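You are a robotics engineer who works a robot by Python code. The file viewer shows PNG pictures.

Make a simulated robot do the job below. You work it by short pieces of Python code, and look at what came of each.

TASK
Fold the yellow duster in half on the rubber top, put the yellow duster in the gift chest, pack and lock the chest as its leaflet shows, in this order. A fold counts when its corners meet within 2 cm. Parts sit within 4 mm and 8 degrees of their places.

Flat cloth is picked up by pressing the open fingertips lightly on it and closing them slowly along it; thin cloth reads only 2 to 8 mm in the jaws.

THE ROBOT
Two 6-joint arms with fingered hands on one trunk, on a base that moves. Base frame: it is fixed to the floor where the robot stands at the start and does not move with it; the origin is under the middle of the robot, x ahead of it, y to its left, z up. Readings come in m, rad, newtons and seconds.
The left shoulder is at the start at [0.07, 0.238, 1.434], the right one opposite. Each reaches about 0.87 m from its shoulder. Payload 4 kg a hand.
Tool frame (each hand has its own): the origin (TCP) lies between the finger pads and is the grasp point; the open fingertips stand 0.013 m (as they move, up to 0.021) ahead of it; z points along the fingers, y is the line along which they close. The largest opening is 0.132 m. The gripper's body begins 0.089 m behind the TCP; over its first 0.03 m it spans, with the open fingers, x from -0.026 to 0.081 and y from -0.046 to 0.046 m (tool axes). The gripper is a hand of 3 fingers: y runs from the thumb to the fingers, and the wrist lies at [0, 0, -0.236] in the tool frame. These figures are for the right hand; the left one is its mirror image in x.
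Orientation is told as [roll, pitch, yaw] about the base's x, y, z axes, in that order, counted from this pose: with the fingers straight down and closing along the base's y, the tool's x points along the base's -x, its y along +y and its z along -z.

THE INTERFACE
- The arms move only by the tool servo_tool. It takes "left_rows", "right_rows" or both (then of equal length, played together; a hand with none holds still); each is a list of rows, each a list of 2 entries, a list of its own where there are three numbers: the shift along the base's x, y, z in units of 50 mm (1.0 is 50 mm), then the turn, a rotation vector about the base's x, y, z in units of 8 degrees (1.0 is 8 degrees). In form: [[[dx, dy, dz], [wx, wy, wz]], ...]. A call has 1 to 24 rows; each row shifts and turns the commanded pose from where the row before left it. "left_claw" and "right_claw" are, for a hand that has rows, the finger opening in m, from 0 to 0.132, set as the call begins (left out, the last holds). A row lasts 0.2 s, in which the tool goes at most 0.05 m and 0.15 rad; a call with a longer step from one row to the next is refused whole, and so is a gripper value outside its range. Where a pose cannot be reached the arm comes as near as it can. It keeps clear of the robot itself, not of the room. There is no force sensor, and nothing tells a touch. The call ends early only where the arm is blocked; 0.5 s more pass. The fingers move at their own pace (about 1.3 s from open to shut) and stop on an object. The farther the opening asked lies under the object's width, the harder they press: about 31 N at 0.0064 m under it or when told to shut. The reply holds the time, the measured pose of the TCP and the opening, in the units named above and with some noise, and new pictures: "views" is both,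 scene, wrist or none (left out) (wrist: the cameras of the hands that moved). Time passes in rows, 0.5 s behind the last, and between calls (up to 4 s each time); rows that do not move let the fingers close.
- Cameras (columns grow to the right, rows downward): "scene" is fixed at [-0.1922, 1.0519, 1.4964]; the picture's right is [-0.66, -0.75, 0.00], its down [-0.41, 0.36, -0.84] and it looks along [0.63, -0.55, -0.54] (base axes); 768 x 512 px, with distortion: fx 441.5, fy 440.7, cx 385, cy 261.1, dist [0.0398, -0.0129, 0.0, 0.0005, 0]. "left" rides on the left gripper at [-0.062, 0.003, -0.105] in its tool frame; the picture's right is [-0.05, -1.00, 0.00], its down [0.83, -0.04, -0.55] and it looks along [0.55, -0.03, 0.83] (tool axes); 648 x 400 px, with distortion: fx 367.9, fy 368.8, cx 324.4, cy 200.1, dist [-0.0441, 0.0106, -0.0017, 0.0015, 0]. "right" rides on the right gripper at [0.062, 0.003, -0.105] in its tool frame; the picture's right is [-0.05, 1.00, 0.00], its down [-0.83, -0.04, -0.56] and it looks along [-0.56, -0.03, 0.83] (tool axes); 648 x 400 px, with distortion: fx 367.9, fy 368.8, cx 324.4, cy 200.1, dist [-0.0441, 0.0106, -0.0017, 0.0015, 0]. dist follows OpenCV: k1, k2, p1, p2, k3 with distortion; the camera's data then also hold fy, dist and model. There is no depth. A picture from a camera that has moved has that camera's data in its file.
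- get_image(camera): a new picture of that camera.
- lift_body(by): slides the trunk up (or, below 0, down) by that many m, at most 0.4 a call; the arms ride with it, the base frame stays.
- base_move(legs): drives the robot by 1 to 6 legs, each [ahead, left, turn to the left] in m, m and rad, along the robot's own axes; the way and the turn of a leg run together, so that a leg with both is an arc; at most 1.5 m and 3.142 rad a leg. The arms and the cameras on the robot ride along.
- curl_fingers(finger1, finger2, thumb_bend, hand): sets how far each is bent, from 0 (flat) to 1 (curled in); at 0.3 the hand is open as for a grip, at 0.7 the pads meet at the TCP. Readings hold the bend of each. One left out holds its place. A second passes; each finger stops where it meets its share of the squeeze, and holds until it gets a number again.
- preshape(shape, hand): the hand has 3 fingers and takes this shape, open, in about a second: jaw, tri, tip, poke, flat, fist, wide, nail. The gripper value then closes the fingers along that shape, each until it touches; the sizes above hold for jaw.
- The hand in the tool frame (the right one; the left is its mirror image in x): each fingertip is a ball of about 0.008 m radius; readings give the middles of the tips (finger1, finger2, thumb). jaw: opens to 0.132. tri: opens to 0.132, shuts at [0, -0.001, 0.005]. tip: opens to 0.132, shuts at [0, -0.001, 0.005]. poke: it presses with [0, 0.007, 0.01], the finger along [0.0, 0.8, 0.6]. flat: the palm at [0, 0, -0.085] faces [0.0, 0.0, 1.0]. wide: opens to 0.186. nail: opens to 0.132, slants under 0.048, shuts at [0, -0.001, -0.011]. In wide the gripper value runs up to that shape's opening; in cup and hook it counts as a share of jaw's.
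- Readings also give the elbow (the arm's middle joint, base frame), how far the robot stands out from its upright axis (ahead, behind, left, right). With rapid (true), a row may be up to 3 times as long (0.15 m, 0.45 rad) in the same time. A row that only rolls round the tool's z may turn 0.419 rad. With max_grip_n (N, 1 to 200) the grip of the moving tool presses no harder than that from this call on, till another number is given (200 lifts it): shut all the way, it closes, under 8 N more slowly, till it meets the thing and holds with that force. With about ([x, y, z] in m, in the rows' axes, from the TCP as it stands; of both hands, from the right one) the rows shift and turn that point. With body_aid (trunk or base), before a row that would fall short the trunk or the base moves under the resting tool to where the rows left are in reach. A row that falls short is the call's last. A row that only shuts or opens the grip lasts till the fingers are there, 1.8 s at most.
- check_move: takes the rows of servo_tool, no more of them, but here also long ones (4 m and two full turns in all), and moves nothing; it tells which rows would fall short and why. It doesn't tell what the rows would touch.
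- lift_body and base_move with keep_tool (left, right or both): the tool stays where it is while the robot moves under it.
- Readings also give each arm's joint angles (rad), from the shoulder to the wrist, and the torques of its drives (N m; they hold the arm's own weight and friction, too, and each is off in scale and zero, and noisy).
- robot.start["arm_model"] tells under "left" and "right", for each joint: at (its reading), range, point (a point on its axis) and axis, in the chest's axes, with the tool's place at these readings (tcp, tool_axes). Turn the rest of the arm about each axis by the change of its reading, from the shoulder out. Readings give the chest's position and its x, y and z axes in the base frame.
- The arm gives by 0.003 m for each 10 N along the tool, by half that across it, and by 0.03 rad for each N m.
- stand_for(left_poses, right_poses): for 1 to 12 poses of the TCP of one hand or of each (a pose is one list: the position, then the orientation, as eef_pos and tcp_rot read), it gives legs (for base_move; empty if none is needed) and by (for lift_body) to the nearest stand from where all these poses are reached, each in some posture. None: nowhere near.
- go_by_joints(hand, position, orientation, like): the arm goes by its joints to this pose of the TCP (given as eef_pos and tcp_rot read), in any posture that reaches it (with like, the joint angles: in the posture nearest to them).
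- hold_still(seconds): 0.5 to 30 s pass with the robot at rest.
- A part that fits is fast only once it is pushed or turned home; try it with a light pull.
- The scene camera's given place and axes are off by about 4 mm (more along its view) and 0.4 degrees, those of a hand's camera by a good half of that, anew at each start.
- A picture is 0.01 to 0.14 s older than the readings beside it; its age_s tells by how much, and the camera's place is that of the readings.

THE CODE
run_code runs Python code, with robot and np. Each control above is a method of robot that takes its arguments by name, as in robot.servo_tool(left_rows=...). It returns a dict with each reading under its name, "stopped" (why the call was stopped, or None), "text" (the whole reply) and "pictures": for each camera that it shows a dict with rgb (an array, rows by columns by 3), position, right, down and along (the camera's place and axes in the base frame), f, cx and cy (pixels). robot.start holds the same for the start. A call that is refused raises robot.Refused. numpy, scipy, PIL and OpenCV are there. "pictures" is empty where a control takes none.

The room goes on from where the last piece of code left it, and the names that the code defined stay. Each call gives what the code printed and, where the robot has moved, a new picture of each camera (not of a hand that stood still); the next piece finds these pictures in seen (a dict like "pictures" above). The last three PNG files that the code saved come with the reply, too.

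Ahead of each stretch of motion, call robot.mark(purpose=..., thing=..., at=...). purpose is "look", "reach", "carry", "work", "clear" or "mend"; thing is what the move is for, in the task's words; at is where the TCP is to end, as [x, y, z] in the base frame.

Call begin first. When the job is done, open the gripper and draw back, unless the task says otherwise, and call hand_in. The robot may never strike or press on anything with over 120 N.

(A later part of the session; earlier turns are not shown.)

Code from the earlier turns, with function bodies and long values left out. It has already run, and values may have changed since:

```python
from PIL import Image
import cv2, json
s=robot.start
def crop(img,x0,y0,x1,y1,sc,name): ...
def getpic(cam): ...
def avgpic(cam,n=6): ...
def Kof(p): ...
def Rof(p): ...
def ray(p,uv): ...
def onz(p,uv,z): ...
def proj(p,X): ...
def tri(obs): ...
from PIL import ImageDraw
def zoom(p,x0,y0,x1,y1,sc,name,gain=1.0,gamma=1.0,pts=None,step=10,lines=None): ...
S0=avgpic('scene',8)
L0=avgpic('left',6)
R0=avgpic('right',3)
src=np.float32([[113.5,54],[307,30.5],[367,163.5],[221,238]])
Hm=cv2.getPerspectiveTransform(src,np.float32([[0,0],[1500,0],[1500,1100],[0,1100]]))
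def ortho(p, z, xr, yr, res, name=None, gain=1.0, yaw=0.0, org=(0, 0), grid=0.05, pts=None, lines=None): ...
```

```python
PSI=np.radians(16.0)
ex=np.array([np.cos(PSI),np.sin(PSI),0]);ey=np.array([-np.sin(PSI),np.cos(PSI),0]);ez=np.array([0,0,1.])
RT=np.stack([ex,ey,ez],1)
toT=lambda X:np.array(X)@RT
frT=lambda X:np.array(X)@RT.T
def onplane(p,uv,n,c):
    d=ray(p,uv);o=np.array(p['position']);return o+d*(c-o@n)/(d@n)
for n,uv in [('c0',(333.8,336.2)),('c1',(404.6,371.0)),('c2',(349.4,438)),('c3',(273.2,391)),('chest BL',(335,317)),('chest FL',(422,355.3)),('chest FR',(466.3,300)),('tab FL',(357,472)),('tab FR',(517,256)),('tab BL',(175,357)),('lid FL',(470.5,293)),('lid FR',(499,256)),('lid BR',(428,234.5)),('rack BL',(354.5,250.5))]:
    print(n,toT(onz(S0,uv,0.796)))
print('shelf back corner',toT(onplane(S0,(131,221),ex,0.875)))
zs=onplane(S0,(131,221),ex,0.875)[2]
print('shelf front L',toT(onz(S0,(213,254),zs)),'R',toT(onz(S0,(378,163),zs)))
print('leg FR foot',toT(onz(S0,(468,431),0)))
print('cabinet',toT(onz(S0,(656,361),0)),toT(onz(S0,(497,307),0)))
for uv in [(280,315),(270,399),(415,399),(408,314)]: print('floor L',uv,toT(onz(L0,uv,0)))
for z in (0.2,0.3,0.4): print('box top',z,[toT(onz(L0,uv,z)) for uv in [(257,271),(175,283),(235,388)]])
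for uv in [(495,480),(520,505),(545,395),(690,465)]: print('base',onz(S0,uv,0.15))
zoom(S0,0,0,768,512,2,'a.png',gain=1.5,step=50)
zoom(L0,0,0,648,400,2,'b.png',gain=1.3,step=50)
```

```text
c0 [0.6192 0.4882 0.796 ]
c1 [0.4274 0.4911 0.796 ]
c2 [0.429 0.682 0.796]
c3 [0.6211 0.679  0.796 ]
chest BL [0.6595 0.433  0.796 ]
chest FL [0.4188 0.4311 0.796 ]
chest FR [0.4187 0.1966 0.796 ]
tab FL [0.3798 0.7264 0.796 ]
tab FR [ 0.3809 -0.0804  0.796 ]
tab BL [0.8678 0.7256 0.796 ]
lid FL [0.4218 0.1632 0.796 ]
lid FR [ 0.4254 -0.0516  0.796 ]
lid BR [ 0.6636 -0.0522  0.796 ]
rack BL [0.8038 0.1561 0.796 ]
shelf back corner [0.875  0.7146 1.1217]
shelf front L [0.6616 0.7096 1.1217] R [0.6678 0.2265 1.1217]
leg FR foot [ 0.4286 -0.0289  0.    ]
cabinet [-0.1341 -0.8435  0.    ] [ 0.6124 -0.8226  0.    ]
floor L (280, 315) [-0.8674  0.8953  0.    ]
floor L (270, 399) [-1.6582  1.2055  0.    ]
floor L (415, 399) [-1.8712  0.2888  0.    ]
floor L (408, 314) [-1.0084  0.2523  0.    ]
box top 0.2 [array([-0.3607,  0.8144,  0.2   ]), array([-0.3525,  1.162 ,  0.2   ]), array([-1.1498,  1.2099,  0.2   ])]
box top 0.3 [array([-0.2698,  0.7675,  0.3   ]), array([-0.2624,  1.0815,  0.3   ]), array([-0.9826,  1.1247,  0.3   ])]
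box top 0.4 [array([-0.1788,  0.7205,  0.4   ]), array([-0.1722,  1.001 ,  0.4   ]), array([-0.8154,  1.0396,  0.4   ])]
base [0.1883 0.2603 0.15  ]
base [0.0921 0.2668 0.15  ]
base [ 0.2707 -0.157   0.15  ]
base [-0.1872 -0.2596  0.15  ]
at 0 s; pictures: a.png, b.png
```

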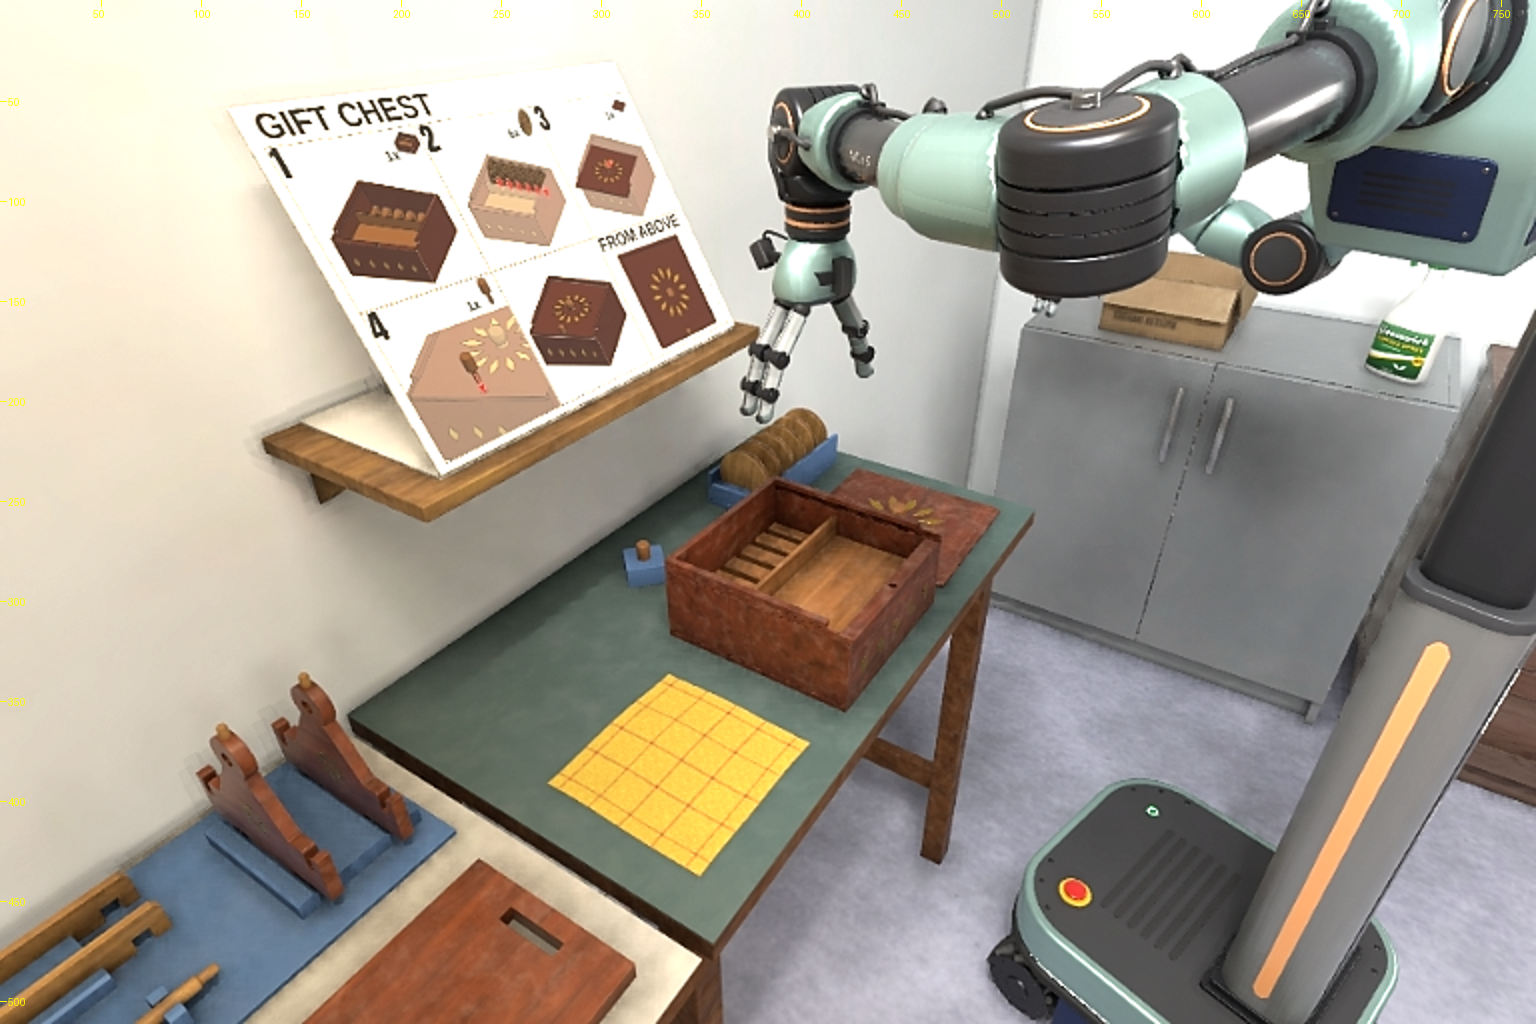

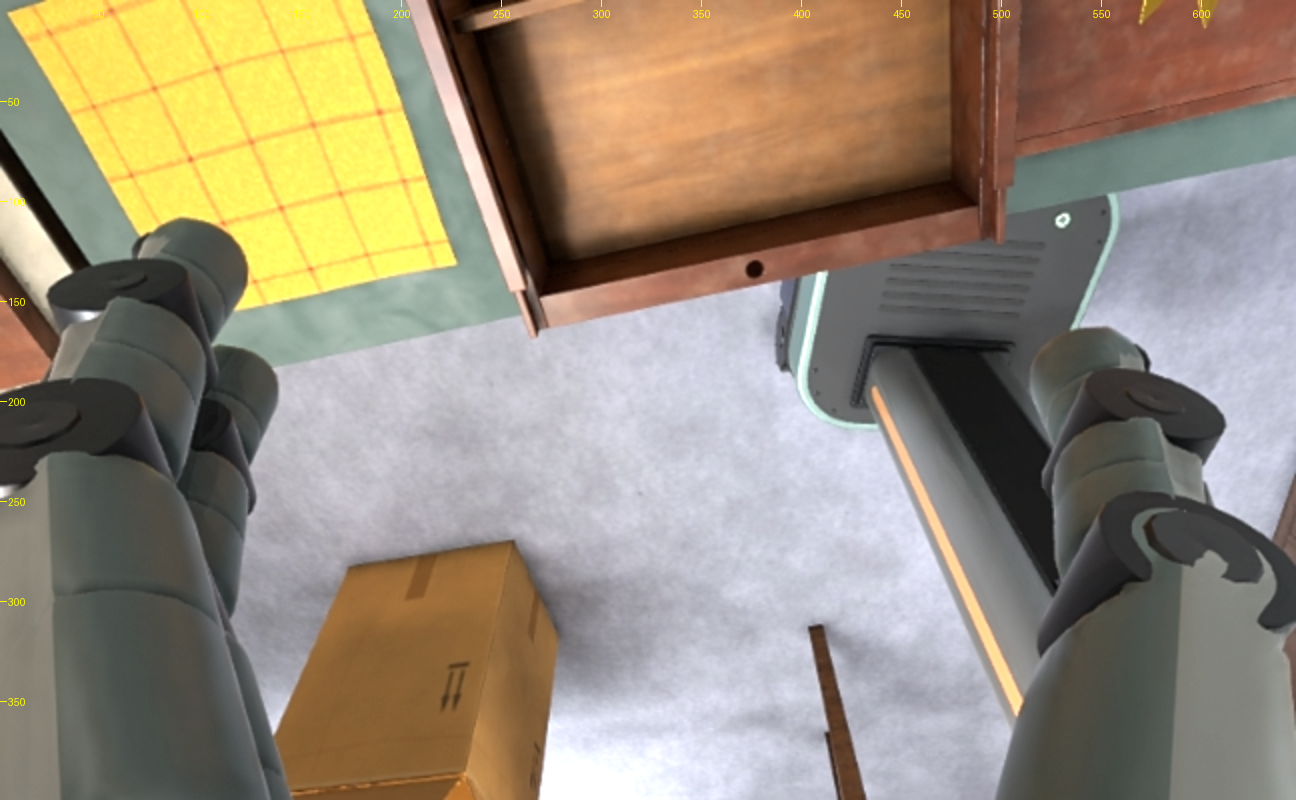

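```python
from scipy.spatial.transform import Rotation as Rot
from scipy.optimize import least_squares
AM=s['arm_model']
R_DOWN=np.diag([-1.,1,-1])
def rpy2R(r): return Rot.from_euler('xyz',r).as_matrix()@R_DOWN
def R2rpy(R): return Rot.from_matrix(R@R_DOWN.T).as_euler('xyz')
def rv(v): return Rot.from_rotvec(v).as_matrix()
def rod(a,t):
    K=np.array([[0,-a[2],a[1]],[a[2],0,-a[0]],[-a[1],a[0],0]]);return np.eye(3)+np.sin(t)*K+(1-np.cos(t))*K@K
_M={h:dict(at=np.array(AM[h]['at']),pt=np.array(AM[h]['point']),ax=np.array(AM[h]['axis']),tcp=np.array(AM[h]['tcp']),Rt=np.array(AM[h]['tool_axes']).T,rng=np.array(AM[h]['range'])) for h in AM}
def fk(h,q):
    m=_M[h];R=np.eye(3);t=np.zeros(3);pts=[];axs=[]
    for i in range(7):
        pts.append(R@m['pt'][i]+t);axs.append(R@m['ax'][i])
        if i==2: continue
        a=m['ax'][i]/np.linalg.norm(m['ax'][i]);Ri=rod(a,q[i]-m['at'][i])
        t=t+R@(m['pt'][i]-Ri@m['pt'][i]);R=R@Ri
    return R@m['tcp']+t,R@m['Rt'],np.array(pts),np.array(axs)
IDX=[0,1,3,4,5,6]
def ik(h,p,R,q0,iters=60):
    m=_M[h];q=np.array(q0,float).copy()
    for k in range(iters):
        P,Rc,pts,axs=fk(h,q)
        e=np.r_[p-P,0.3*Rot.from_matrix(R@Rc.T).as_rotvec()]
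        if np.linalg.norm(e)<1e-5: break
        J=np.array([np.r_[np.cross(axs[i],P-pts[i]),0.3*axs[i]] for i in IDX]).T
        dq=J.T@np.linalg.solve(J@J.T+1e-4*np.eye(6),e)
        dq*=min(1,0.3/np.abs(dq).max())
        q[IDX]+=dq;q=np.clip(q,m['rng'][:,0],m['rng'][:,1])
    return q,np.linalg.norm(e)
def Rz(a): return rv([0,0,a])
# tool orientation in the table frame: yaw about z, then roll about x', then pitch about y' (deg). pitch<0: fingers point to the wall
def RtT(yaw=0,pitch=0,roll=0): return rv([0,np.radians(pitch),0])@rv([np.radians(roll),0,0])@Rz(np.radians(yaw))@R_DOWN
def ikT(h,pT,RTt,base,q0,zc=1.4345):
    # base=(x',y',heading rel. to table, deg)
    Rb=Rz(np.radians(base[2]));o=np.array([base[0],base[1],zc])+Rb@np.array([0.003,0.003,0])
    q,e=ik(h,Rb.T@(np.array(pT)-o),Rb.T@RTt,q0)
    P,Rc,pts,axs=fk(h,q)
    m=_M[h];marg=np.minimum(q-m['rng'][:,0],m['rng'][:,1]-q)[IDX].min()
    return q,e,marg,pts@Rb.T+o
qL0=np.array(s['left_joint angles']);qR0=np.array(s['right_joint angles'])
print(fk('left',qL0)[0],fk('right',qR0)[0])
for uv in [(300,157),(200,188),(600,62)]: print('wall foot',toT(onz(R0,uv,0.0)))
print('peg',[toT(onz(S0,(321.5,271),z)) for z in (0.83,0.84,0.85,0.86)], 'holder foot',toT(onz(S0,(315.5,293),0.795)),toT(onz(S0,(332,291.5),0.795)))
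print('disc tops',[toT(onz(S0,uv,0.885)) for uv in [(369,225),(400,204)]])
qn={'left':np.array([0.4,0,0,1.2,0,-1.5,0.]),'right':np.array([0.4,0,0,1.2,0,-1.5,0.])}
for xb in (0.0,0.05,0.1):
  for zc in (1.4345,1.49):
    print('xb',xb,zc)
    for (x,z,pit) in [(0.60,0.815,0),(0.52,0.90,-15),(0.43,0.83,-45),(0.43,0.83,0),(0.52,1.03,0)]:
        out=[]
        for h,sg in (('left',1),('right',-1)):
            q,e,mg,pts=ikT(h,(x,0.585+sg*0.075,z),RtT(90,pit),(xb,0.585,0),qn[h],zc)
            out.append('%s e%.3f m%.2f'%(np.round(q[IDX],2),e,mg))
        print('  ',x,z,pit,*out)
```

```text
[ 0.3991  0.47   -0.3009] [ 0.5397 -0.2388 -0.4004]
wall foot [ 0.9179 -0.6255  0.    ]
wall foot [ 0.9159 -1.0167  0.    ]
wall foot [0.9119 0.3467 0.    ]
peg [array([0.7817, 0.3335, 0.83  ]), array([0.7715, 0.3444, 0.84  ]), array([0.7614, 0.3554, 0.85  ]), array([0.7512, 0.3664, 0.86  ])] holder foot [0.7639 0.3833 0.795 ] [0.7317 0.3547 0.795 ]
disc tops [array([0.7639, 0.1334, 0.885 ]), array([ 0.7614, -0.0364,  0.885 ])]
xb 0.0 1.4345
   0.6 0.815 0 [ 0.85 -0.24  0.17 -0.19 -1.02  3.  ] e0.120 m0.00 [ 0.77 -0.23  0.33 -0.19 -1.12 -2.87] e0.036 m0.13
   0.52 0.9 -15 [ 0.15 -0.4   1.42 -0.44 -1.32 -3.  ] e0.027 m0.00 [ 0.15 -0.4   1.42 -0.43 -1.33  3.  ] e0.062 m0.00
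   0.43 0.83 -45 [-0.38 -0.4   1.5  -0.54 -0.34 -3.  ] e0.026 m0.00 [-0.39 -0.4   1.51 -0.52 -0.35  3.  ] e0.081 m0.00
   0.43 0.83 0 [ 0.08 -0.39  1.31 -0.39 -1.41  3.  ] e0.072 m0.00 [ 0.08 -0.38  1.31 -0.39 -1.42 -3.  ] e0.013 m0.00
   0.52 1.03 0 [ 0.42 -0.4   1.49 -0.43 -1.92  3.  ] e0.057 m0.00 [ 0.42 -0.4   1.5  -0.43 -1.92 -3.  ] e0.047 m0.00
xb 0.0 1.49
   0.6 0.815 0 [ 0.84 -0.22  0.06 -0.19 -0.9   3.  ] e0.133 m0.00 [ 0.64 -0.22  0.44 -0.2  -1.07 -2.89] e0.065 m0.11
   0.52 0.9 -15 [ 0.18 -0.37  1.21 -0.4  -1.16 -3.  ] e0.001 m0.00 [ 0.18 -0.36  1.22 -0.39 -1.17  3.  ] e0.081 m0.00
   0.43 0.83 -45 [-0.27 -0.37  1.22 -0.91 -0.23 -2.57] e0.000 m0.03 [-0.27 -0.36  1.24 -0.84 -0.23  3.  ] e0.194 m0.00
   0.43 0.83 0 [ 0.16 -0.33  1.05 -0.35 -1.24  3.  ] e0.094 m0.00 [ 0.15 -0.33  1.06 -0.34 -1.24 -2.97] e0.000 m0.03
   0.52 1.03 0 [ 0.38 -0.4   1.38 -0.39 -1.78  3.  ] e0.065 m0.00 [ 0.38 -0.4   1.38 -0.38 -1.78 -3.  ] e0.020 m0.00
xb 0.05 1.4345
   0.6 0.815 0 [ 0.71 -0.27  0.37 -0.22 -1.1   3.  ] e0.125 m0.00 [ 0.69 -0.26  0.39 -0.22 -1.11 -2.87] e0.000 m0.13
   0.52 0.9 -15 [-0.03 -0.4   1.61 -0.5  -1.31 -3.  ] e0.076 m0.00 [-0.02 -0.4   1.61 -0.49 -1.33  3.  ] e0.072 m0.00
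   0.43 0.83 -45 [-0.54 -0.4   1.59 -0.46 -0.27 -3.  ] e0.045 m0.00 [-0.54 -0.4   1.6  -0.45 -0.28  3.  ] e0.064 m0.00
   0.43 0.83 0 [-0.09 -0.4   1.48 -0.45 -1.41  3.  ] e0.063 m0.00 [-0.09 -0.4   1.49 -0.45 -1.41 -3.  ] e0.041 m0.00
   0.52 1.03 0 [ 0.25 -0.4   1.72 -0.59 -1.95  3.  ] e0.096 m0.00 [ 0.23 -0.4   1.74 -0.6  -1.93 -3.  ] e0.128 m0.00
xb 0.05 1.49
   0.6 0.815 0 [ 0.81 -0.24  0.03 -0.22 -0.86  3.  ] e0.127 m0.00 [ 0.65 -0.24  0.33 -0.22 -1.01 -2.86] e0.033 m0.14
   0.52 0.9 -15 [ 0.   -0.4   1.41 -0.45 -1.17 -3.  ] e0.024 m0.00 [ 0.   -0.4   1.42 -0.44 -1.18  3.  ] e0.064 m0.00
   0.43 0.83 -45 [-0.41 -0.39  1.32 -0.98 -0.17 -2.54] e0.000 m0.01 [-0.42 -0.38  1.33 -0.87 -0.17  3.  ] e0.192 m0.00
   0.43 0.83 0 [-0.02 -0.38  1.25 -0.4  -1.25  3.  ] e0.078 m0.00 [-0.03 -0.37  1.26 -0.39 -1.25 -3.  ] e0.007 m0.00
   0.52 1.03 0 [ 0.21 -0.4   1.6  -0.5  -1.81  3.  ] e0.069 m0.00 [ 0.2  -0.4   1.61 -0.5  -1.8  -3.  ] e0.080 m0.00
xb 0.1 1.4345
   0.6 0.815 0 [ 0.38 -0.31  0.89 -0.3  -1.3   3.  ] e0.101 m0.00 [ 0.37 -0.3   0.9  -0.29 -1.31 -2.95] e0.000 m0.05
   0.52 0.9 -15 [-0.22 -0.4   1.79 -0.56 -1.25 -3.  ] e0.125 m0.00 [-0.2  -0.4   1.78 -0.55 -1.29  3.  ] e0.110 m0.00
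   0.43 0.83 -45 [-0.68 -0.4   1.65 -0.32 -0.18 -3.  ] e0.081 m0.00 [-0.68 -0.4   1.66 -0.3  -0.19  2.92] e0.053 m0.00
   0.43 0.83 0 [-0.26 -0.4   1.63 -0.51 -1.38  3.  ] e0.082 m0.00 [-0.27 -0.4   1.65 -0.5  -1.36 -3.  ] e0.081 m0.00
   0.52 1.03 0 [ 0.08 -0.4   1.94 -0.81 -1.92  2.88] e0.186 m0.00 [ 0.   -0.4   2.06 -0.86 -1.78 -3.  ] e0.269 m0.00
xb 0.1 1.49
   0.6 0.815 0 [ 0.59 -0.27  0.36 -0.26 -0.98  3.  ] e0.131 m0.00 [ 0.57 -0.26  0.39 -0.26 -1.   -2.85] e0.000 m0.14
   0.52 0.9 -15 [-0.17 -0.4   1.58 -0.49 -1.14 -3.  ] e0.064 m0.00 [-0.17 -0.4   1.58 -0.48 -1.16  3.  ] e0.069 m0.00
   0.43 0.83 -45 [-0.54 -0.4   1.38 -1.23 -0.1  -2.32] e0.007 m0.00 [-0.55 -0.4   1.4  -0.95 -0.1   3.  ] e0.208 m0.00
   0.43 0.83 0 [-0.19 -0.4   1.4  -0.44 -1.23  3.  ] e0.066 m0.00 [-0.19 -0.4   1.41 -0.43 -1.23 -3.  ] e0.022 m0.00
   0.52 1.03 0 [ 0.03 -0.4   1.81 -0.65 -1.79  3.  ] e0.130 m0.00 [-0.   -0.4   1.85 -0.65 -1.76 -3.  ] e0.161 m0.00
at 0 s; pictures: none, as the robot has not moved
```

```python
def RH(h,yaw=90,pitch=0,out=0):
    # mirrored pair: given for the right hand; out>0 leans the wrist outward
    if h=='right': return RtT(yaw,pitch,out)
    return RtT(180-yaw,pitch,-out)
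qs=np.array([0.4,-0.25,0,1.0,-0.2,-1.3,-2.7])
for xb in (-0.03,0.0,0.03,0.06):
  for zc in (1.43,1.49):
   for out in (0,4):
    print('xb',xb,zc,'out',out)
    for (x,z,pit,o2,hw) in [(0.60,0.81,0,out,.075),(0.52,0.90,-15,10,.075),(0.43,0.83,-35,10,.075),(0.52,0.81,0,out,.065),(0.51,1.03,0,12,.065),(0.54,0.83,-10,8,.065)]:
        h='right';sg=-1
        q,e,mg,pts=ikT(h,(x,0.585+sg*hw,z),RH(h,80,pit,o2),(xb,0.585,0),qs,zc)
        print('  ',x,z,pit,'%s e%.3f m%.2f'%(np.round(q[IDX],2),e,mg),np.round(pts[5],3))
```

```text
[0.551 0.473 1.075]
   0.52 0.9 -15 [ 0.25 -0.29  1.35 -0.12 -1.34 -2.94] e0.000 m0.06 [0.46  0.469 1.125]
   0.43 0.83 -35 [-0.23 -0.34  1.54 -0.08 -0.71 -3.  ] e0.046 m0.00 [0.297 0.469 1.021]
   0.52 0.81 0 [ 0.68 -0.25  0.42 -0.14 -1.11 -2.75] e0.000 m0.15 [0.52  0.504 1.046]
   0.51 1.03 0 [ 0.48 -0.32  1.46 -0.08 -1.92 -2.85] e0.000 m0.08 [0.51  0.471 1.261]
   0.54 0.83 -10 [ 0.47 -0.25  0.83 -0.11 -1.13 -2.85] e0.000 m0.15 [0.499 0.487 1.06 ]
xb -0.03 1.49 out 0
   0.6 0.81 0 [ 0.69 -0.2   0.4  -0.18 -1.07 -2.71] e0.091 m0.20 [0.524 0.476 1.099]
   0.52 0.9 -15 [ 0.28 -0.25  1.13 -0.08 -1.15 -2.93] e0.000 m0.07 [0.46  0.469 1.125]
   0.43 0.83 -35 [-0.15 -0.27  1.26 -0.05 -0.52 -3.  ] e0.031 m0.00 [0.297 0.469 1.021]
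   0.52 0.81 0 [ 0.61 -0.25  0.4  -0.24 -1.03 -2.68] e0.037 m0.15 [0.49  0.503 1.07 ]
   0.51 1.03 0 [ 0.43 -0.29  1.33 -0.06 -1.76 -2.86] e0.000 m0.11 [0.51  0.471 1.261]
   0.54 0.83 -10 [ 0.67 -0.22  0.29 -0.08 -0.78 -2.81] e0.007 m0.19 [0.495 0.485 1.064]
xb -0.03 1.49 out 4
   0.6 0.81 0 [ 0.69 -0.19  0.4  -0.1  -1.05 -2.76] e0.088 m0.22 [0.525 0.464 1.098]
   0.52 0.9 -15 [ 0.28 -0.25  1.13 -0.08 -1.15 -2.93] e0.000 m0.07 [0.46  0.469 1.125]
   0.43 0.83 -35 [-0.15 -0.27  1.26 -0.05 -0.52 -3.  ] e0.031 m0.00 [0.297 0.469 1.021]
   0.52 0.81 0 [ 0.61 -0.23  0.4  -0.14 -1.01 -2.74] e0.034 m0.17 [0.492 0.489 1.068]
   0.51 1.03 0 [ 0.43 -0.29  1.33 -0.06 -1.76 -2.86] e0.000 m0.11 [0.51  0.471 1.261]
   0.54 0.83 -10 [ 0.67 -0.22  0.29 -0.08 -0.78 -2.81] e0.007 m0.19 [0.495 0.485 1.064]
xb 0.0 1.43 out 0
   0.6 0.81 0 [ 0.73 -0.24  0.4  -0.19 -1.14 -2.71] e0.035 m0.17 [0.569 0.494 1.066]
   0.52 0.9 -15 [ 0.14 -0.32  1.48 -0.15 -1.37 -2.97] e0.000 m0.03 [0.46  0.469 1.125]
   0.43 0.83 -35 [-0.33 -0.36  1.61 -0.07 -0.69 -3.  ] e0.060 m0.00 [0.297 0.469 1.021]
   0.52 0.81 0 [ 0.49 -0.3   0.72 -0.28 -1.24 -2.73] e0.000 m0.10 [0.52  0.52  1.046]
   0.51 1.03 0 [ 0.38 -0.36  1.59 -0.14 -1.97 -2.89] e0.000 m0.04 [0.51  0.471 1.261]
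   0.54 0.83 -10 [ 0.33 -0.27  1.03 -0.14 -1.19 -2.87] e0.000 m0.13 [0.499 0.487 1.06 ]
xb 0.0 1.43 out 4
   0.6 0.81 0 [ 0.73 -0.21  0.4  -0.11 -1.12 -2.76] e0.032 m0.19 [0.571 0.481 1.064]
   0.52 0.9 -15 [ 0.14 -0.32  1.48 -0.15 -1.37 -2.97] e0.000 m0.03 [0.46  0.469 1.125]
   0.43 0.83 -35 [-0.33 -0.36  1.61 -0.07 -0.69 -3.  ] e0.060 m0.00 [0.297 0.469 1.021]
   0.52 0.81 0 [ 0.47 -0.28  0.77 -0.19 -1.25 -2.78] e0.000 m0.13 [0.52  0.504 1.046]
   0.51 1.03 0 [ 0.38 -0.36  1.59 -0.14 -1.97 -2.89] e0.000 m0.04 [0.51  0.471 1.261]
   0.54 0.83 -10 [ 0.33 -0.27  1.03 -0.14 -1.19 -2.87] e0.000 m0.13 [0.499 0.487 1.06 ]
xb 0.0 1.49 out 0
   0.6 0.81 0 [ 0.66 -0.22  0.4  -0.2  -1.06 -2.71] e0.070 m0.19 [0.543 0.482 1.088]
   0.52 0.9 -15 [ 0.17 -0.27  1.27 -0.11 -1.18 -2.95] e0.000 m0.05 [0.46  0.469 1.125]
   0.43 0.83 -35 [-0.24 -0.29  1.34 -0.04 -0.51 -3.  ] e0.043 m0.00 [0.297 0.469 1.021]
   0.52 0.81 0 [ 0.58 -0.26  0.4  -0.26 -1.01 -2.67] e0.017 m0.14 [0.506 0.511 1.058]
   0.51 1.03 0 [ 0.33 -0.33  1.47 -0.1  -1.8  -2.89] e0.000 m0.08 [0.51  0.471 1.261]
   0.54 0.83 -10 [ 0.46 -0.23  0.63 -0.11 -0.92 -2.83] e0.000 m0.17 [0.499 0.487 1.06 ]
xb 0.0 1.49 out 4
   0.6 0.81 0 [ 0.66 -0.19  0.4  -0.11 -1.04 -2.76] e0.067 m0.21 [0.545 0.47  1.086]
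   0.52 0.9 -15 [ 0.17 -0.27  1.27 -0.11 -1.18 -2.95] e0.000 m0.05 [0.46  0.469 1.125]
   0.43 0.83 -35 [-0.24 -0.29  1.34 -0.04 -0.51 -3.  ] e0.043 m0.00 [0.297 0.469 1.021]
   0.52 0.81 0 [ 0.58 -0.24  0.4  -0.16 -0.99 -2.74] e0.013 m0.16 [0.508 0.497 1.055]
   0.51 1.03 0 [ 0.33 -0.33  1.47 -0.1  -1.8  -2.89] e0.000 m0.08 [0.51  0.471 1.261]
   0.54 0.83 -10 [ 0.46 -0.23  0.63 -0.11 -0.92 -2.83] e0.000 m0.17 [0.499 0.487 1.06 ]
xb 0.03 1.43 out 0
   0.6 0.81 0 [ 0.71 -0.25  0.4  -0.21 -1.13 -2.7 ] e0.013 m0.15 [0.588 0.503 1.054]
   0.52 0.9 -15 [ 0.04 -0.36  1.59 -0.18 -1.38 -3.  ] e0.002 m0.00 [0.46  0.469 1.125]
   0.43 0.83 -35 [-0.42 -0.39  1.67 -0.05 -0.67 -3.  ] e0.077 m0.00 [0.297 0.469 1.021]
   0.52 0.81 0 [ 0.34 -0.33  0.94 -0.32 -1.31 -2.77] e0.000 m0.07 [0.52  0.52  1.046]
   0.51 1.03 0 [ 0.28 -0.4   1.72 -0.21 -1.99 -2.94] e0.007 m0.00 [0.51  0.467 1.26 ]
   0.54 0.83 -10 [ 0.22 -0.3   1.18 -0.17 -1.23 -2.9 ] e0.000 m0.10 [0.499 0.487 1.06 ]
xb 0.03 1.43 out 4
   0.6 0.81 0 [ 0.71 -0.23  0.4  -0.12 -1.11 -2.76] e0.009 m0.17 [0.59  0.489 1.052]
   0.52 0.9 -15 [ 0.04 -0.36  1.59 -0.18 -1.38 -3.  ] e0.002 m0.00 [0.46  0.469 1.125]
   0.43 0.83 -35 [-0.42 -0.39  1.67 -0.05 -0.67 -3.  ] e0.077 m0.00 [0.297 0.469 1.021]
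   0.52 0.81 0 [ 0.33 -0.3   0.97 -0.22 -1.31 -2.81] e0.000 m0.10 [0.52  0.504 1.046]
   0.51 1.03 0 [ 0.28 -0.4   1.72 -0.21 -1.99 -2.94] e0.007 m0.00 [0.51  0.467 1.26 ]
   0.54 0.83 -10 [ 0.22 -0.3   1.18 -0.17 -1.23 -2.9 ] e0.000 m0.10 [0.499 0.487 1.06 ]
xb 0.03 1.49 out 0
   0.6 0.81 0 [ 0.63 -0.23  0.4  -0.21 -1.04 -2.7 ] e0.049 m0.17 [0.561 0.489 1.077]
   0.52 0.9 -15 [ 0.06 -0.3   1.39 -0.13 -1.2  -2.98] e0.000 m0.02 [0.46  0.469 1.125]
   0.43 0.83 -35 [-0.33 -0.3   1.41 -0.02 -0.49 -3.  ] e0.057 m0.00 [0.297 0.469 1.021]
   0.52 0.81 0 [ 0.55 -0.28  0.41 -0.29 -0.99 -2.66] e0.000 m0.12 [0.52  0.52  1.046]
   0.51 1.03 0 [ 0.23 -0.37  1.6  -0.15 -1.83 -2.92] e0.000 m0.04 [0.51  0.471 1.261]
   0.54 0.83 -10 [ 0.31 -0.25  0.86 -0.13 -1.   -2.86] e0.000 m0.14 [0.499 0.487 1.06 ]
xb 0.03 1.49 out 4
   0.6 0.81 0 [ 0.63 -0.21  0.4  -0.12 -1.02 -2.76] e0.045 m0.20 [0.563 0.476 1.075]
   0.52 0.9 -15 [ 0.06 -0.3   1.39 -0.13 -1.2  -2.98] e0.000 m0.02 [0.46  0.469 1.125]
   0.43 0.83 -35 [-0.33 -0.3   1.41 -0.02 -0.49 -3.  ] e0.057 m0.00 [0.297 0.469 1.021]
   0.52 0.81 0 [ 0.5  -0.25  0.5  -0.18 -1.01 -2.75] e0.000 m0.15 [0.52  0.504 1.046]
   0.51 1.03 0 [ 0.23 -0.37  1.6  -0.15 -1.83 -2.92] e0.000 m0.04 [0.51  0.471 1.261]
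   0.54 0.83 -10 [ 0.31 -0.25  0.86 -0.13 -1.   -2.86] e0.000 m0.14 [0.499 0.487 1.06 ]
xb 0.06 1.43 out 0
   0.6 0.81 0 [ 0.6  -0.27  0.55 -0.24 -1.18 -2.72] e0.000 m0.13 [0.6   0.51  1.046]
   0.52 0.9 -15 [-0.06 -0.4   1.7  -0.21 -1.38 -3.  ] e0.015 m0.00 [0.46  0.469 1.125]
   0.43 0.83 -35 [-0.51 -0.4   1.73 -0.02 -0.64 -3.  ] e0.093 m0.00 [0.296 0.467 1.02 ]
   0.52 0.81 0 [ 0.22 -0.36  1.1  -0.36 -1.35 -2.8 ] e0.000 m0.05 [0.52  0.52  1.046]
   0.51 1.03 0 [ 0.19 -0.4   1.84 -0.29 -2.01 -3.  ] e0.043 m0.00 [0.511 0.453 1.254]
   0.54 0.83 -10 [ 0.11 -0.33  1.31 -0.2  -1.25 -2.93] e0.000 m0.08 [0.499 0.487 1.06 ]
xb 0.06 1.43 out 4
   0.6 0.81 0 [ 0.57 -0.24  0.61 -0.15 -1.19 -2.78] e0.000 m0.16 [0.6   0.494 1.046]
   0.52 0.9 -15 [-0.06 -0.4   1.7  -0.21 -1.38 -3.  ] e0.015 m0.00 [0.46  0.469 1.125]
   0.43 0.83 -35 [-0.51 -0.4   1.73 -0.02 -0.64 -3.  ] e0.093 m0.00 [0.296 0.467 1.02 ]
   0.52 0.81 0 [ 0.21 -0.33  1.13 -0.26 -1.35 -2.84] e0.000 m0.08 [0.52  0.504 1.046]
   0.51 1.03 0 [ 0.19 -0.4   1.84 -0.29 -2.01 -3.  ] e0.043 m0.00 [0.511 0.453 1.254]
   0.54 0.83 -10 [ 0.11 -0.33  1.31 -0.2  -1.25 -2.93] e0.000 m0.08 [0.499 0.487 1.06 ]
xb 0.06 1.49 out 0
   0.6 0.81 0 [ 0.6  -0.24  0.4  -0.23 -1.02 -2.69] e0.028 m0.16 [0.577 0.497 1.065]
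   0.52 0.9 -15 [-0.04 -0.33  1.5  -0.15 -1.21 -3.  ] e0.002 m0.00 [0.46  0.469 1.125]
   0.43 0.83 -35 [-0.41 -0.32  1.47  0.01 -0.47 -3.  ] e0.072 m0.00 [0.297 0.469 1.021]
   0.52 0.81 0 [ 0.34 -0.3   0.73 -0.32 -1.11 -2.72] e0.000 m0.10 [0.52  0.52  1.046]
   0.51 1.03 0 [ 0.13 -0.4   1.72 -0.21 -1.85 -2.97] e0.007 m0.00 [0.51  0.468 1.26 ]
   0.54 0.83 -10 [ 0.18 -0.27  1.02 -0.16 -1.04 -2.88] e0.000 m0.12 [0.499 0.487 1.06 ]
xb 0.06 1.49 out 4
   0.6 0.81 0 [ 0.6  -0.22  0.4  -0.13 -1.   -2.76] e0.025 m0.18 [0.579 0.483 1.062]
   0.52 0.9 -15 [-0.04 -0.33  1.5  -0.15 -1.21 -3.  ] e0.002 m0.00 [0.46  0.469 1.125]
   0.43 0.83 -35 [-0.41 -0.32  1.47  0.01 -0.47 -3.  ] e0.072 m0.00 [0.297 0.469 1.021]
   0.52 0.81 0 [ 0.32 -0.28  0.77 -0.22 -1.11 -2.78] e0.000 m0.13 [0.52  0.504 1.046]
   0.51 1.03 0 [ 0.13 -0.4   1.72 -0.21 -1.85 -2.97] e0.007 m0.00 [0.51  0.468 1.26 ]
   0.54 0.83 -10 [ 0.18 -0.27  1.02 -0.16 -1.04 -2.88] e0.000 m0.12 [0.499 0.487 1.06 ]
at 0 s; pictures: none, as the robot has not moved
```

```python
def marg(h,q):
    m=_M[h];d=np.minimum(q-m['rng'][:,0],m['rng'][:,1]-q);d[3]=min(d[3],q[3]-0.5);return d[IDX].min()
res=[]
for yaw in (65,72,80):
 for xb in (0.0,0.02,0.04,0.06,0.08):
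  for zc in (1.37,1.39,1.41,1.43,1.45):
    ms=[]
    for (x,z,pit,o2,hw) in [(0.592,0.812,0,0,.072),(0.56,0.88,-3,10,.072),(0.50,0.90,-8,16,.072),(0.435,0.825,-20,20,.072)]:
        q,e,mg,pts=ikT('right',(x,0.585-hw,z),RH('right',yaw,pit,o2),(xb,0.585,0),qs,zc)
        ms.append(marg('right',q)-10*e)
    res.append((min(ms),yaw,xb,zc,np.round(ms,2)))
for yaw in (65,72,80):
    for r in sorted([r for r in res if r[1]==yaw],key=lambda r:-r[0])[:4]: print(r)
print('asymmetric: heading turned left, left camera inside')
res=[]
for hd in (10,20,30):
 for xb in (0.02,0.06,0.10,0.14):
  for dy in (-0.03,0,0.03):
   for zc in (1.37,1.41,1.45):
    yb=0.585-(0.52-xb)*np.tan(np.radians(hd))+dy
    ms=[]
    for (x,z,pit,o2,hw) in [(0.592,0.812,0,0,.072),(0.50,0.90,-8,12,.072),(0.435,0.825,-20,16,.072)]:
        q,e,mg,pts=ikT('right',(x,0.585-hw,z),RtT(88,pit,o2),(xb,yb,hd),qs,zc); ms.append(marg('right',q)-10*e)
        q,e,mg,pts=ikT('left',(x,0.585+hw,z),RtT(-90,pit,-o2),(xb,yb,hd),qs*[1,1,1,1,1,1,0],zc); ms.append(marg('left',q)-10*e)
    res.append((round(min(ms),3),hd,xb,round(yb,3),zc,np.round(ms,2)))
for r in sorted(res,key=lambda r:-r[0])[:6]: print(r)
```

```text
(np.float64(0.07342709330062354), 65, 0.04, 1.41, array([0.1 , 0.12, 0.08, 0.07]))
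(np.float64(0.07205526109188105), 65, 0.02, 1.37, array([0.12, 0.11, 0.07, 0.09]))
(np.float64(0.06403787718682176), 65, 0.04, 1.39, array([0.11, 0.1 , 0.06, 0.07]))
(np.float64(0.04955293299167013), 65, 0.06, 1.43, array([0.12, 0.11, 0.08, 0.05]))
(np.float64(-0.07609628610606489), 72, 0.02, 1.39, array([ 0.03,  0.12,  0.09, -0.08]))
(np.float64(-0.07920082184119523), 72, 0.02, 1.37, array([ 0.12,  0.11,  0.07, -0.08]))
(np.float64(-0.10064416115900489), 72, 0.0, 1.37, array([-0.1 ,  0.13,  0.1 , -0.01]))
(np.float64(-0.1461276824772473), 72, 0.04, 1.41, array([ 0.1 ,  0.12,  0.08, -0.15]))
(np.float64(-0.4248751864780296), 80, 0.0, 1.37, array([-0.1 ,  0.13,  0.05, -0.42]))
(np.float64(-0.42948652663392584), 80, 0.0, 1.39, array([-0.28,  0.14,  0.04, -0.43]))
(np.float64(-0.4408962995939189), 80, 0.0, 1.41, array([-0.28,  0.14,  0.04, -0.44]))
(np.float64(-0.45950940892047976), 80, 0.0, 1.43, array([-0.39,  0.14,  0.04, -0.46]))
asymmetric: heading turned left, left camera inside
(np.float64(-0.254), 20, 0.1, np.float64(0.462), 1.45, array([ 0.18, -0.23, -0.11,  0.02, -0.25,  0.17]))
(np.float64(-0.354), 10, 0.02, np.float64(0.497), 1.41, array([-0.05, -0.32,  0.01,  0.1 , -0.35,  0.18]))
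(np.float64(-0.374), 10, 0.02, np.float64(0.527), 1.41, array([ 0.14, -0.37,  0.03,  0.02, -0.36,  0.09]))
(np.float64(-0.427), 10, 0.06, np.float64(0.504), 1.45, array([ 0.08, -0.25,  0.  ,  0.09, -0.43,  0.18]))
(np.float64(-0.433), 10, 0.06, np.float64(0.534), 1.45, array([ 0.19, -0.3 ,  0.01,  0.01, -0.43,  0.1 ]))
(np.float64(-0.438), 20, 0.14, np.float64(0.477), 1.45, array([ 0.15,  0.01, -0.44, -0.24, -0.35,  0.14]))
at 0 s; pictures: none, as the robot has not moved
```

```python
from scipy.interpolate import PchipInterpolator
ST={'r':s}; CMD={}; LOG=[]
def meas(h,r=None):
    r=r or ST['r']; return np.array(r[h+'_eef_pos'],float),rpy2R(r[h+'_tcp_rot'])
def measT(h,r=None):
    p,R=meas(h,r); return toT(p),RT.T@R
def sync(*hs):
    for h in hs or ('left','right'): CMD[h]=measT(h)
sync()
def baseT(r=None):
    r=r or ST['r'];b=r['robot x, y, heading'];t=toT([b[0],b[1],0]);return (t[0],t[1],np.degrees(b[2]-PSI))
def ypr(R):
    # inverse of RtT
    a=Rot.from_matrix(R@R_DOWN.T).as_euler('zxy',degrees=True);return np.array([a[0],a[2],a[1]])
def show(*hs):
    r=ST['r']
    print('t',r['time_s'],'stopped',r['stopped'],'base',np.round(baseT(),4),'zc',r['chest position'][2])
    for h in hs or ('left','right'):
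        p,R=measT(h)
        print(h,'T',p,'err',np.round((p-CMD[h][0])*1000,1),'ypr',np.round(ypr(R),1),'gap',r[h+'_finger_gap'],'q',np.array(r[h+'_joint angles'])[IDX])
def path(h,wps,n,ease=True,ts=None,yaw0=None):
    # wps: list of (posT,(yaw,pitch,roll)); starts from the commanded pose
    p0,R0_=CMD[h];a0=ypr(R0_)
    ref=wps[0][1][0] if yaw0 is None else yaw0
    a0[0]+=360*np.round((ref-a0[0])/360)
    V=np.array([np.r_[p0,a0]]+[np.r_[p,a] for p,a in wps],float)
    if ts is None:
        d=np.maximum(np.linalg.norm(np.diff(V[:,:3],axis=0),axis=1)/0.05,np.linalg.norm(np.diff(V[:,3:],axis=0),axis=1)/8.6)+1e-6
        t=np.r_[0,np.cumsum(d)]/d.sum()
    else: t=np.r_[0,ts]
    f=PchipInterpolator(t,V,axis=0) if len(V)>2 else (lambda u:V[0]+np.outer(u,V[1]-V[0]))
    w=np.ones(n)
    if ease and n>=3: w[0]=0.55;w[-1]=0.45
    if ease and n>=6: w[-2]=0.8;w[-1]=0.35
    u=np.cumsum(w)/w.sum()
    return [(v[:3],RtT(*v[3:])) for v in f(u)]
def rows_of(h,poses):
    p,R=CMD[h];out=[]
    for q,Q in poses:
        out.append([list(map(float,frT(q-p)/0.05)),list(map(float,frT(Rot.from_matrix(Q@R.T).as_rotvec())/np.radians(8)))]);p,R=q,Q
    return out
def sim(h,poses,base=None,q=None,zc=None,verbose=False):
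    q=np.array(ST['r'][h+'_joint angles']) if q is None else q;base=base or baseT();zc=zc or ST['r']['chest position'][2];worst=(9,0);emax=0;out=[]
    for i,(p,R) in enumerate(poses):
        q,e,mg,pts=ikT(h,p,R,base,q,zc);mg=marg(h,q);worst=min(worst,(round(float(mg),3),i));emax=max(emax,e);out.append(pts)
        if verbose: print(i,p,np.round(q[IDX],2),'e%.3f'%e,'wrist',np.round(pts[5],3),'elb',np.round(pts[3],3))
    print(h,'model: margin',worst,'err %.4f'%emax,'q end',np.round(q[IDX],2));return q
def check(**P):
    kw={h+'_rows':rows_of(h,P[h]) for h in P}
    for h in P:
        a=np.array(kw[h+'_rows']);print(h,'max step',np.linalg.norm(a[:,0],axis=1).max()*0.05,np.linalg.norm(a[:,1],axis=1).max()*np.radians(8))
    print(robot.check_move(**kw)['text'])
def run(left=None,right=None,lc=None,rc=None,quiet=False,**kw):
    P={h:v for h,v in (('left',left),('right',right)) if v is not None}
    for h in P: kw[h+'_rows']=rows_of(h,P[h])
    if lc is not None: kw['left_claw']=lc
    if rc is not None: kw['right_claw']=rc
    r=robot.servo_tool(**kw);ST['r']=r;LOG.append(r)
    for h in P: CMD[h]=P[h][-1]
    if not quiet or r['stopped']: show(*P.keys())
    if r['stopped']:
        sync(*P.keys()); raise RuntimeError('stopped: '+str(r['stopped']))
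    return r
def mark(purpose,thing,atT): robot.mark(purpose=purpose,thing=thing,at=[float(v) for v in frT(atT)])
def leg_to(x,y,hd):
    b=baseT();th=np.radians(hd-b[2]);d=Rz(np.radians(b[2]))[:2,:2].T@np.array([x-b[0],y-b[1]])
    if abs(th)>1e-6:
        V=np.array([[np.sin(th),-(1-np.cos(th))],[1-np.cos(th),np.sin(th)]])/th;d=np.linalg.solve(V,d)
    return [float(d[0]),float(d[1]),float(th)]
def drive(x,y,hd,**kw):
    r=robot.base_move(legs=[leg_to(x,y,hd)],**kw);ST['r']=r;LOG.append(r);sync();show();return r
show()
PL=path('left',[(toT([0.44,0.15,1.02]),(-190-16,0,0))],24,yaw0=0)
PR=path('right',[(toT([0.44,-0.15,1.02]),(10-16,0,0))],24)
sim('left',PL,verbose=True);sim('right',PR)
check(left=PL,right=PR)
```

```text
t 0.0 stopped None base [ -0.0001  -0.0014 -15.9427] zc 1.4345
left T [0.5201 0.3422 1.1296] err [0. 0. 0.] ypr [-16.    0.1  -0. ] gap 0.1318 q [-0.075  1.395  1.932  1.379 -1.562  1.927]
right T [ 0.4578 -0.3786  1.031 ] err [0. 0. 0.] ypr [-16.    0.1  -0. ] gap 0.1321 q [ 0.475  0.     1.531  0.    -2.005 -1.571]
0 [0.5187 0.3345 1.1269] [ 0.01  1.24  1.92  1.27 -1.7   1.83] e0.000 wrist [0.519 0.335 1.363] elb [0.246 0.492 1.333]
1 [0.5163 0.3204 1.1221] [ 0.05  1.15  1.95  1.2  -1.77  1.69] e0.000 wrist [0.517 0.321 1.358] elb [0.248 0.481 1.307]
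2 [0.5138 0.3063 1.1173] [ 0.08  1.07  1.97  1.13 -1.84  1.56] e0.000 wrist [0.514 0.306 1.354] elb [0.251 0.468 1.284]
3 [0.5113 0.2923 1.1125] [ 0.1   0.98  1.99  1.06 -1.9   1.41] e0.000 wrist [0.512 0.292 1.349] elb [0.253 0.453 1.262]
4 [0.5089 0.2782 1.1076] [ 0.12  0.9   2.    1.   -1.95  1.27] e0.000 wrist [0.509 0.278 1.344] elb [0.254 0.437 1.243]
5 [0.5064 0.2641 1.1028] [ 0.14  0.82  2.01  0.93 -2.    1.11] e0.000 wrist [0.507 0.264 1.339] elb [0.255 0.419 1.224]
6 [0.504  0.2501 1.098 ] [ 0.15  0.74  2.03  0.86 -2.01  0.96] e0.016 wrist [0.504 0.25  1.334] elb [0.256 0.4   1.207]
7 [0.5015 0.236  1.0931] [ 0.16  0.67  2.04  0.78 -2.01  0.79] e0.032 wrist [0.502 0.236 1.33 ] elb [0.256 0.381 1.192]
8 [0.4991 0.2219 1.0883] [ 0.17  0.59  2.04  0.7  -2.01  0.63] e0.047 wrist [0.499 0.222 1.326] elb [0.255 0.36  1.179]
9 [0.4966 0.2079 1.0835] [ 0.18  0.51  2.05  0.62 -2.01  0.45] e0.060 wrist [0.497 0.208 1.323] elb [0.254 0.339 1.167]
10 [0.4942 0.1938 1.0787] [ 0.19  0.44  2.06  0.54 -2.01  0.27] e0.071 wrist [0.494 0.194 1.319] elb [0.251 0.317 1.156]
11 [0.4917 0.1797 1.0738] [ 0.19  0.36  2.06  0.45 -2.01  0.09] e0.080 wrist [0.491 0.18  1.315] elb [0.248 0.294 1.147]
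12 [0.4892 0.1657 1.069 ] [ 0.2   0.29  2.06  0.36 -2.01 -0.09] e0.086 wrist [0.489 0.166 1.311] elb [0.244 0.272 1.14 ]
13 [0.4868 0.1516 1.0642] [ 0.2   0.21  2.05  0.27 -2.01 -0.28] e0.088 wrist [0.486 0.152 1.307] elb [0.239 0.249 1.134]
14 [0.4843 0.1375 1.0593] [ 0.19  0.14  2.05  0.17 -2.01 -0.47] e0.088 wrist [0.484 0.138 1.302] elb [0.233 0.227 1.13 ]
15 [0.4819 0.1235 1.0545] [ 0.19  0.07  2.04  0.08 -2.01 -0.66] e0.085 wrist [0.481 0.124 1.296] elb [0.226 0.205 1.127]
16 [0.4794 0.1094 1.0497] [ 0.19 -0.    2.02 -0.   -2.01 -0.85] e0.078 wrist [0.479 0.11  1.291] elb [0.219 0.184 1.126]
17 [0.477  0.0953 1.0449] [ 0.18 -0.07  2.01 -0.08 -2.01 -1.03] e0.070 wrist [0.477 0.096 1.285] elb [0.211 0.164 1.126]
18 [0.4745 0.0813 1.04  ] [ 0.18 -0.13  1.99 -0.16 -2.01 -1.2 ] e0.059 wrist [0.474 0.081 1.279] elb [0.203 0.145 1.128]
19 [0.472  0.0672 1.0352] [ 0.17 -0.19  1.97 -0.22 -2.01 -1.37] e0.047 wrist [0.472 0.067 1.273] elb [0.196 0.128 1.13 ]
20 [0.4696 0.0532 1.0304] [ 0.16 -0.25  1.95 -0.29 -2.01 -1.54] e0.035 wrist [0.47  0.053 1.268] elb [0.188 0.111 1.134]
21 [0.4671 0.0391 1.0256] [ 0.16 -0.3   1.92 -0.34 -2.01 -1.69] e0.021 wrist [0.467 0.039 1.262] elb [0.181 0.096 1.138]
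22 [0.4652 0.0278 1.0217] [ 0.15 -0.34  1.9  -0.38 -2.01 -1.82] e0.010 wrist [0.465 0.028 1.258] elb [0.176 0.085 1.142]
23 [0.4643 0.0229 1.02  ] [ 0.15 -0.36  1.89 -0.4  -2.01 -1.87] e0.006 wrist [0.464 0.023 1.256] elb [0.174 0.08  1.144]
left model: margin (0.0, 6) err 0.0885 q end [ 0.15 -0.36  1.89 -0.4  -2.01 -1.87]
right model: margin (0.0, 1) err 0.0170 q end [ 0.15 -0.36  1.9  -0.4  -2.01 -1.87]
left max step 0.015073085549221585 0.14608492247851154
right max step 0.006028839975312254 0.0076889214555570275
left hand would fall short: row 8, 9, 10, 11, 12, 13, 14, 15, 16, 17, 18, 19, 20, 21, 22, 23 (row 8: joint 5 at its end (1 is at the shoulder); short by 0.016 m and 0.14 rad; no clear posture reaches the last pose from here; it does with the base -0.141 m ahead and -0.141 to the left; it does with the tool turned by [-0.436, -0.297, 0.0] rad about the base axes; with body_aid the robot looks for a place from which the rows are in reach)
right hand would fall short: row 4, 7, 10, 14, 18, 19, 20, 21, 22, 23 (row 4: joint 5 at its end (1 is at the shoulder); short by 0.006 m and 0.0 rad; no clear posture reaches the last pose from here; it does with the base 0.141 m ahead and 0.141 to the left; it does with the tool turned by [0.524, 0.087, 0.0] rad about the base axes; with body_aid the robot looks for a place from which the rows are in reach)
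left fingertips at the last pose, as now bent (base frame): [[0.411, 0.078, 1.017], [0.435, 0.074, 1.017], [0.449, 0.223, 1.018]]
right fingertips at the last pose, as now bent (base frame): [[0.414, -0.078, 1.016], [0.438, -0.074, 1.016], [0.452, -0.223, 1.017]]
at 0 s; pictures: scene
```

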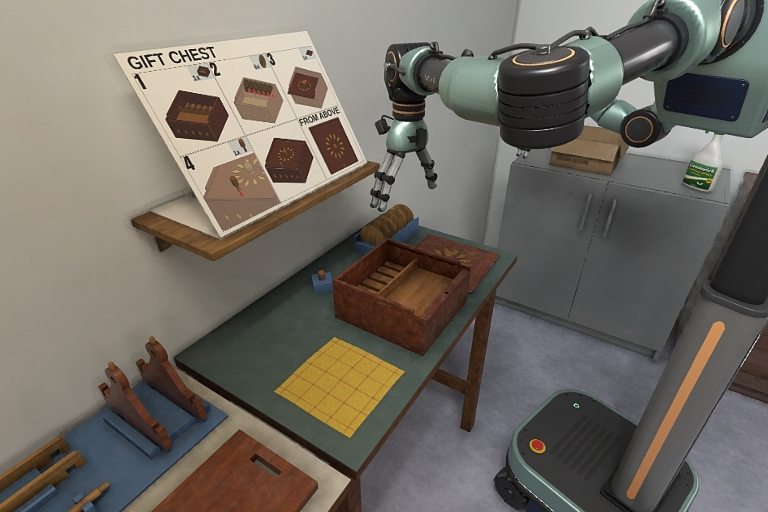

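```python
def angB(yaw,pitch,roll):  # angles given in the robot's start frame -> table-frame angles
    return ypr(RT.T@RtT(yaw,pitch,roll))
aL=angB(170,-14,-3);aL[0]-=360 if aL[0]>0 else 0
aR=angB(10,-14,3)
print(aL,aR)
aM=aL*np.array([0,1,1])+np.array([-16-75,0,0])
PL=path('left',[(toT([0.45,0.33,1.045]),aM),(toT([0.48,0.15,0.99]),aL)],24,yaw0=0,ts=[75/190,1])
PR=path('right',[(toT([0.48,-0.15,0.99]),aR)],24)
qa=sim('left',PL);qb=sim('right',PR)
check(left=PL,right=PR)
```

```text
[-205.6224  -12.6685   -6.7132] [ -5.5147 -14.2817  -0.933 ]
left model: margin (0.093, 23) err 0.0000 q end [ 0.06 -0.31  1.89 -0.25 -1.7  -1.84]
right model: margin (0.014, 0) err 0.0000 q end [ 0.06 -0.3   1.89 -0.25 -1.7  -1.83]
left max step 0.021101906176081056 0.1526249776241196
right max step 0.005125527470041075 0.013674455914143974
left hand would fall short: row 21, 22, 23, 24 (row 21: the arm would meet the robot's body; short by 0.011 m and 0.122 rad; no clear posture reaches the last pose from here; it does with the base -0.071 m ahead and -0.071 to the left; it does with the tool turned by [-0.209, -0.157, -0.052] rad about the base axes; with body_aid the robot looks for a place from which the rows are in reach)
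right hand would fall short: row 16, 17, 18, 19, 20, 21, 22, 23, 24 (row 16: the arm would meet the robot's body; short by 0.007 m and 0.017 rad; no clear posture reaches the last pose from here; it does with the base 0.071 m ahead and 0.071 to the left; it does with the tool turned by [0.14, 0.209, 0.052] rad about the base axes; with body_aid the robot looks for a place from which the rows are in reach)
left fingertips at the last pose, as now bent (base frame): [[0.453, 0.079, 0.984], [0.476, 0.074, 0.99], [0.491, 0.223, 0.987]]
right fingertips at the last pose, as now bent (base frame): [[0.456, -0.078, 0.984], [0.479, -0.074, 0.99], [0.494, -0.223, 0.987]]
at 0 s; pictures: scene
```

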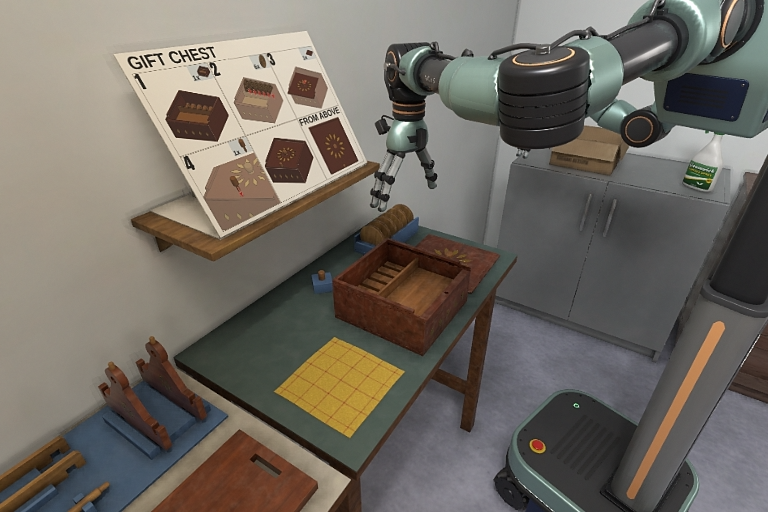

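```python
import re
def poseT_of_q(h,q):
    P,R,_,_=fk(h,q);b=baseT();Rb=Rz(np.radians(b[2]));o=np.array([b[0],b[1],ST['r']['chest position'][2]])+Rb@np.array([0.003,0.003,0])
    return Rb@P+o,Rb@R
for q1 in (-0.3,0.0,0.2,0.4,0.6):
    poses=[poseT_of_q('right',np.array([q1,0.0,0,1.2,0,-1.3,-1.57]))]
    q2s=np.arange(-0.1,-0.401,-0.02)
    poses+=[poseT_of_q('right',np.array([q1,q2,0,1.2,0,-1.3,-1.57])) for q2 in q2s]
    t=robot.check_move(right_rows=rows_of('right',poses))['text']
    m=re.search(r'\(row (\d+): ([^;]*);',t)
    print(q1,(round(q2s[int(m.group(1))-2],2),m.group(1),m.group(2)) if m else t[:100])
```

```text
-0.3 (np.float64(-0.18), '6', "the arm would meet the robot's body")
0.0 (np.float64(-0.18), '6', "the arm would meet the robot's body")
0.2 (np.float64(-0.18), '6', "the arm would meet the robot's body")
0.4 (np.float64(-0.2), '7', "the arm would meet the robot's body")
0.6 (np.float64(-0.26), '10', "the arm would meet the robot's body")
at 0 s; pictures: scene
```

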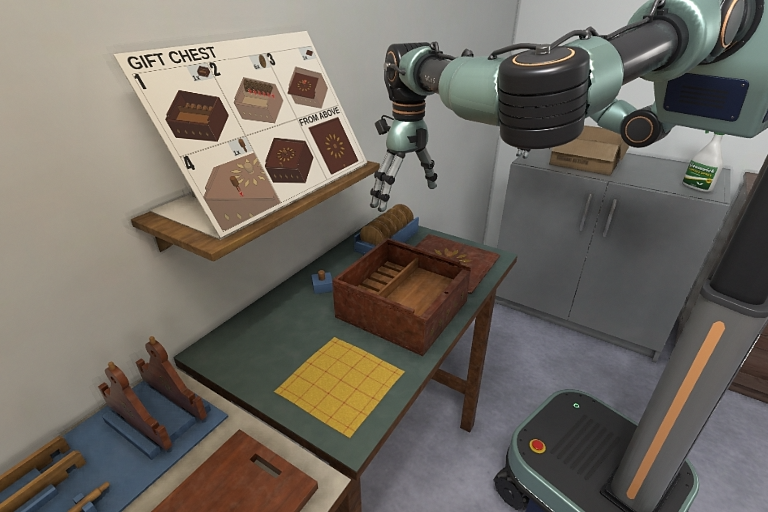

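```python
for q1 in (0.5,0.7,0.8,0.9,1.0):
    poses=[poseT_of_q('right',np.array([q1,0.0,0,1.0,0,-1.3,-1.57]))]
    q2s=np.arange(-0.16,-0.401,-0.015)
    poses+=[poseT_of_q('right',np.array([q1,q2,0,1.0,0,-1.3,-1.57])) for q2 in q2s]
    t=robot.check_move(right_rows=rows_of('right',poses))['text']
    m=re.search(r'\(row (\d+): ([^;]*);',t)
    print(q1,(round(q2s[int(m.group(1))-2],3),m.group(1),m.group(2)) if m else t[:100])
```

```text
0.5 (np.float64(-0.235), '7', "the arm would meet the robot's body")
0.7 (np.float64(-0.295), '11', "the arm would meet the robot's body")
0.8 (np.float64(-0.31), '12', "the arm would meet the robot's body")
0.9 (np.float64(-0.34), '14', "the arm would meet the robot's body")
1.0 (np.float64(-0.355), '15', "the arm would meet the robot's body")
at 0 s; pictures: scene
```

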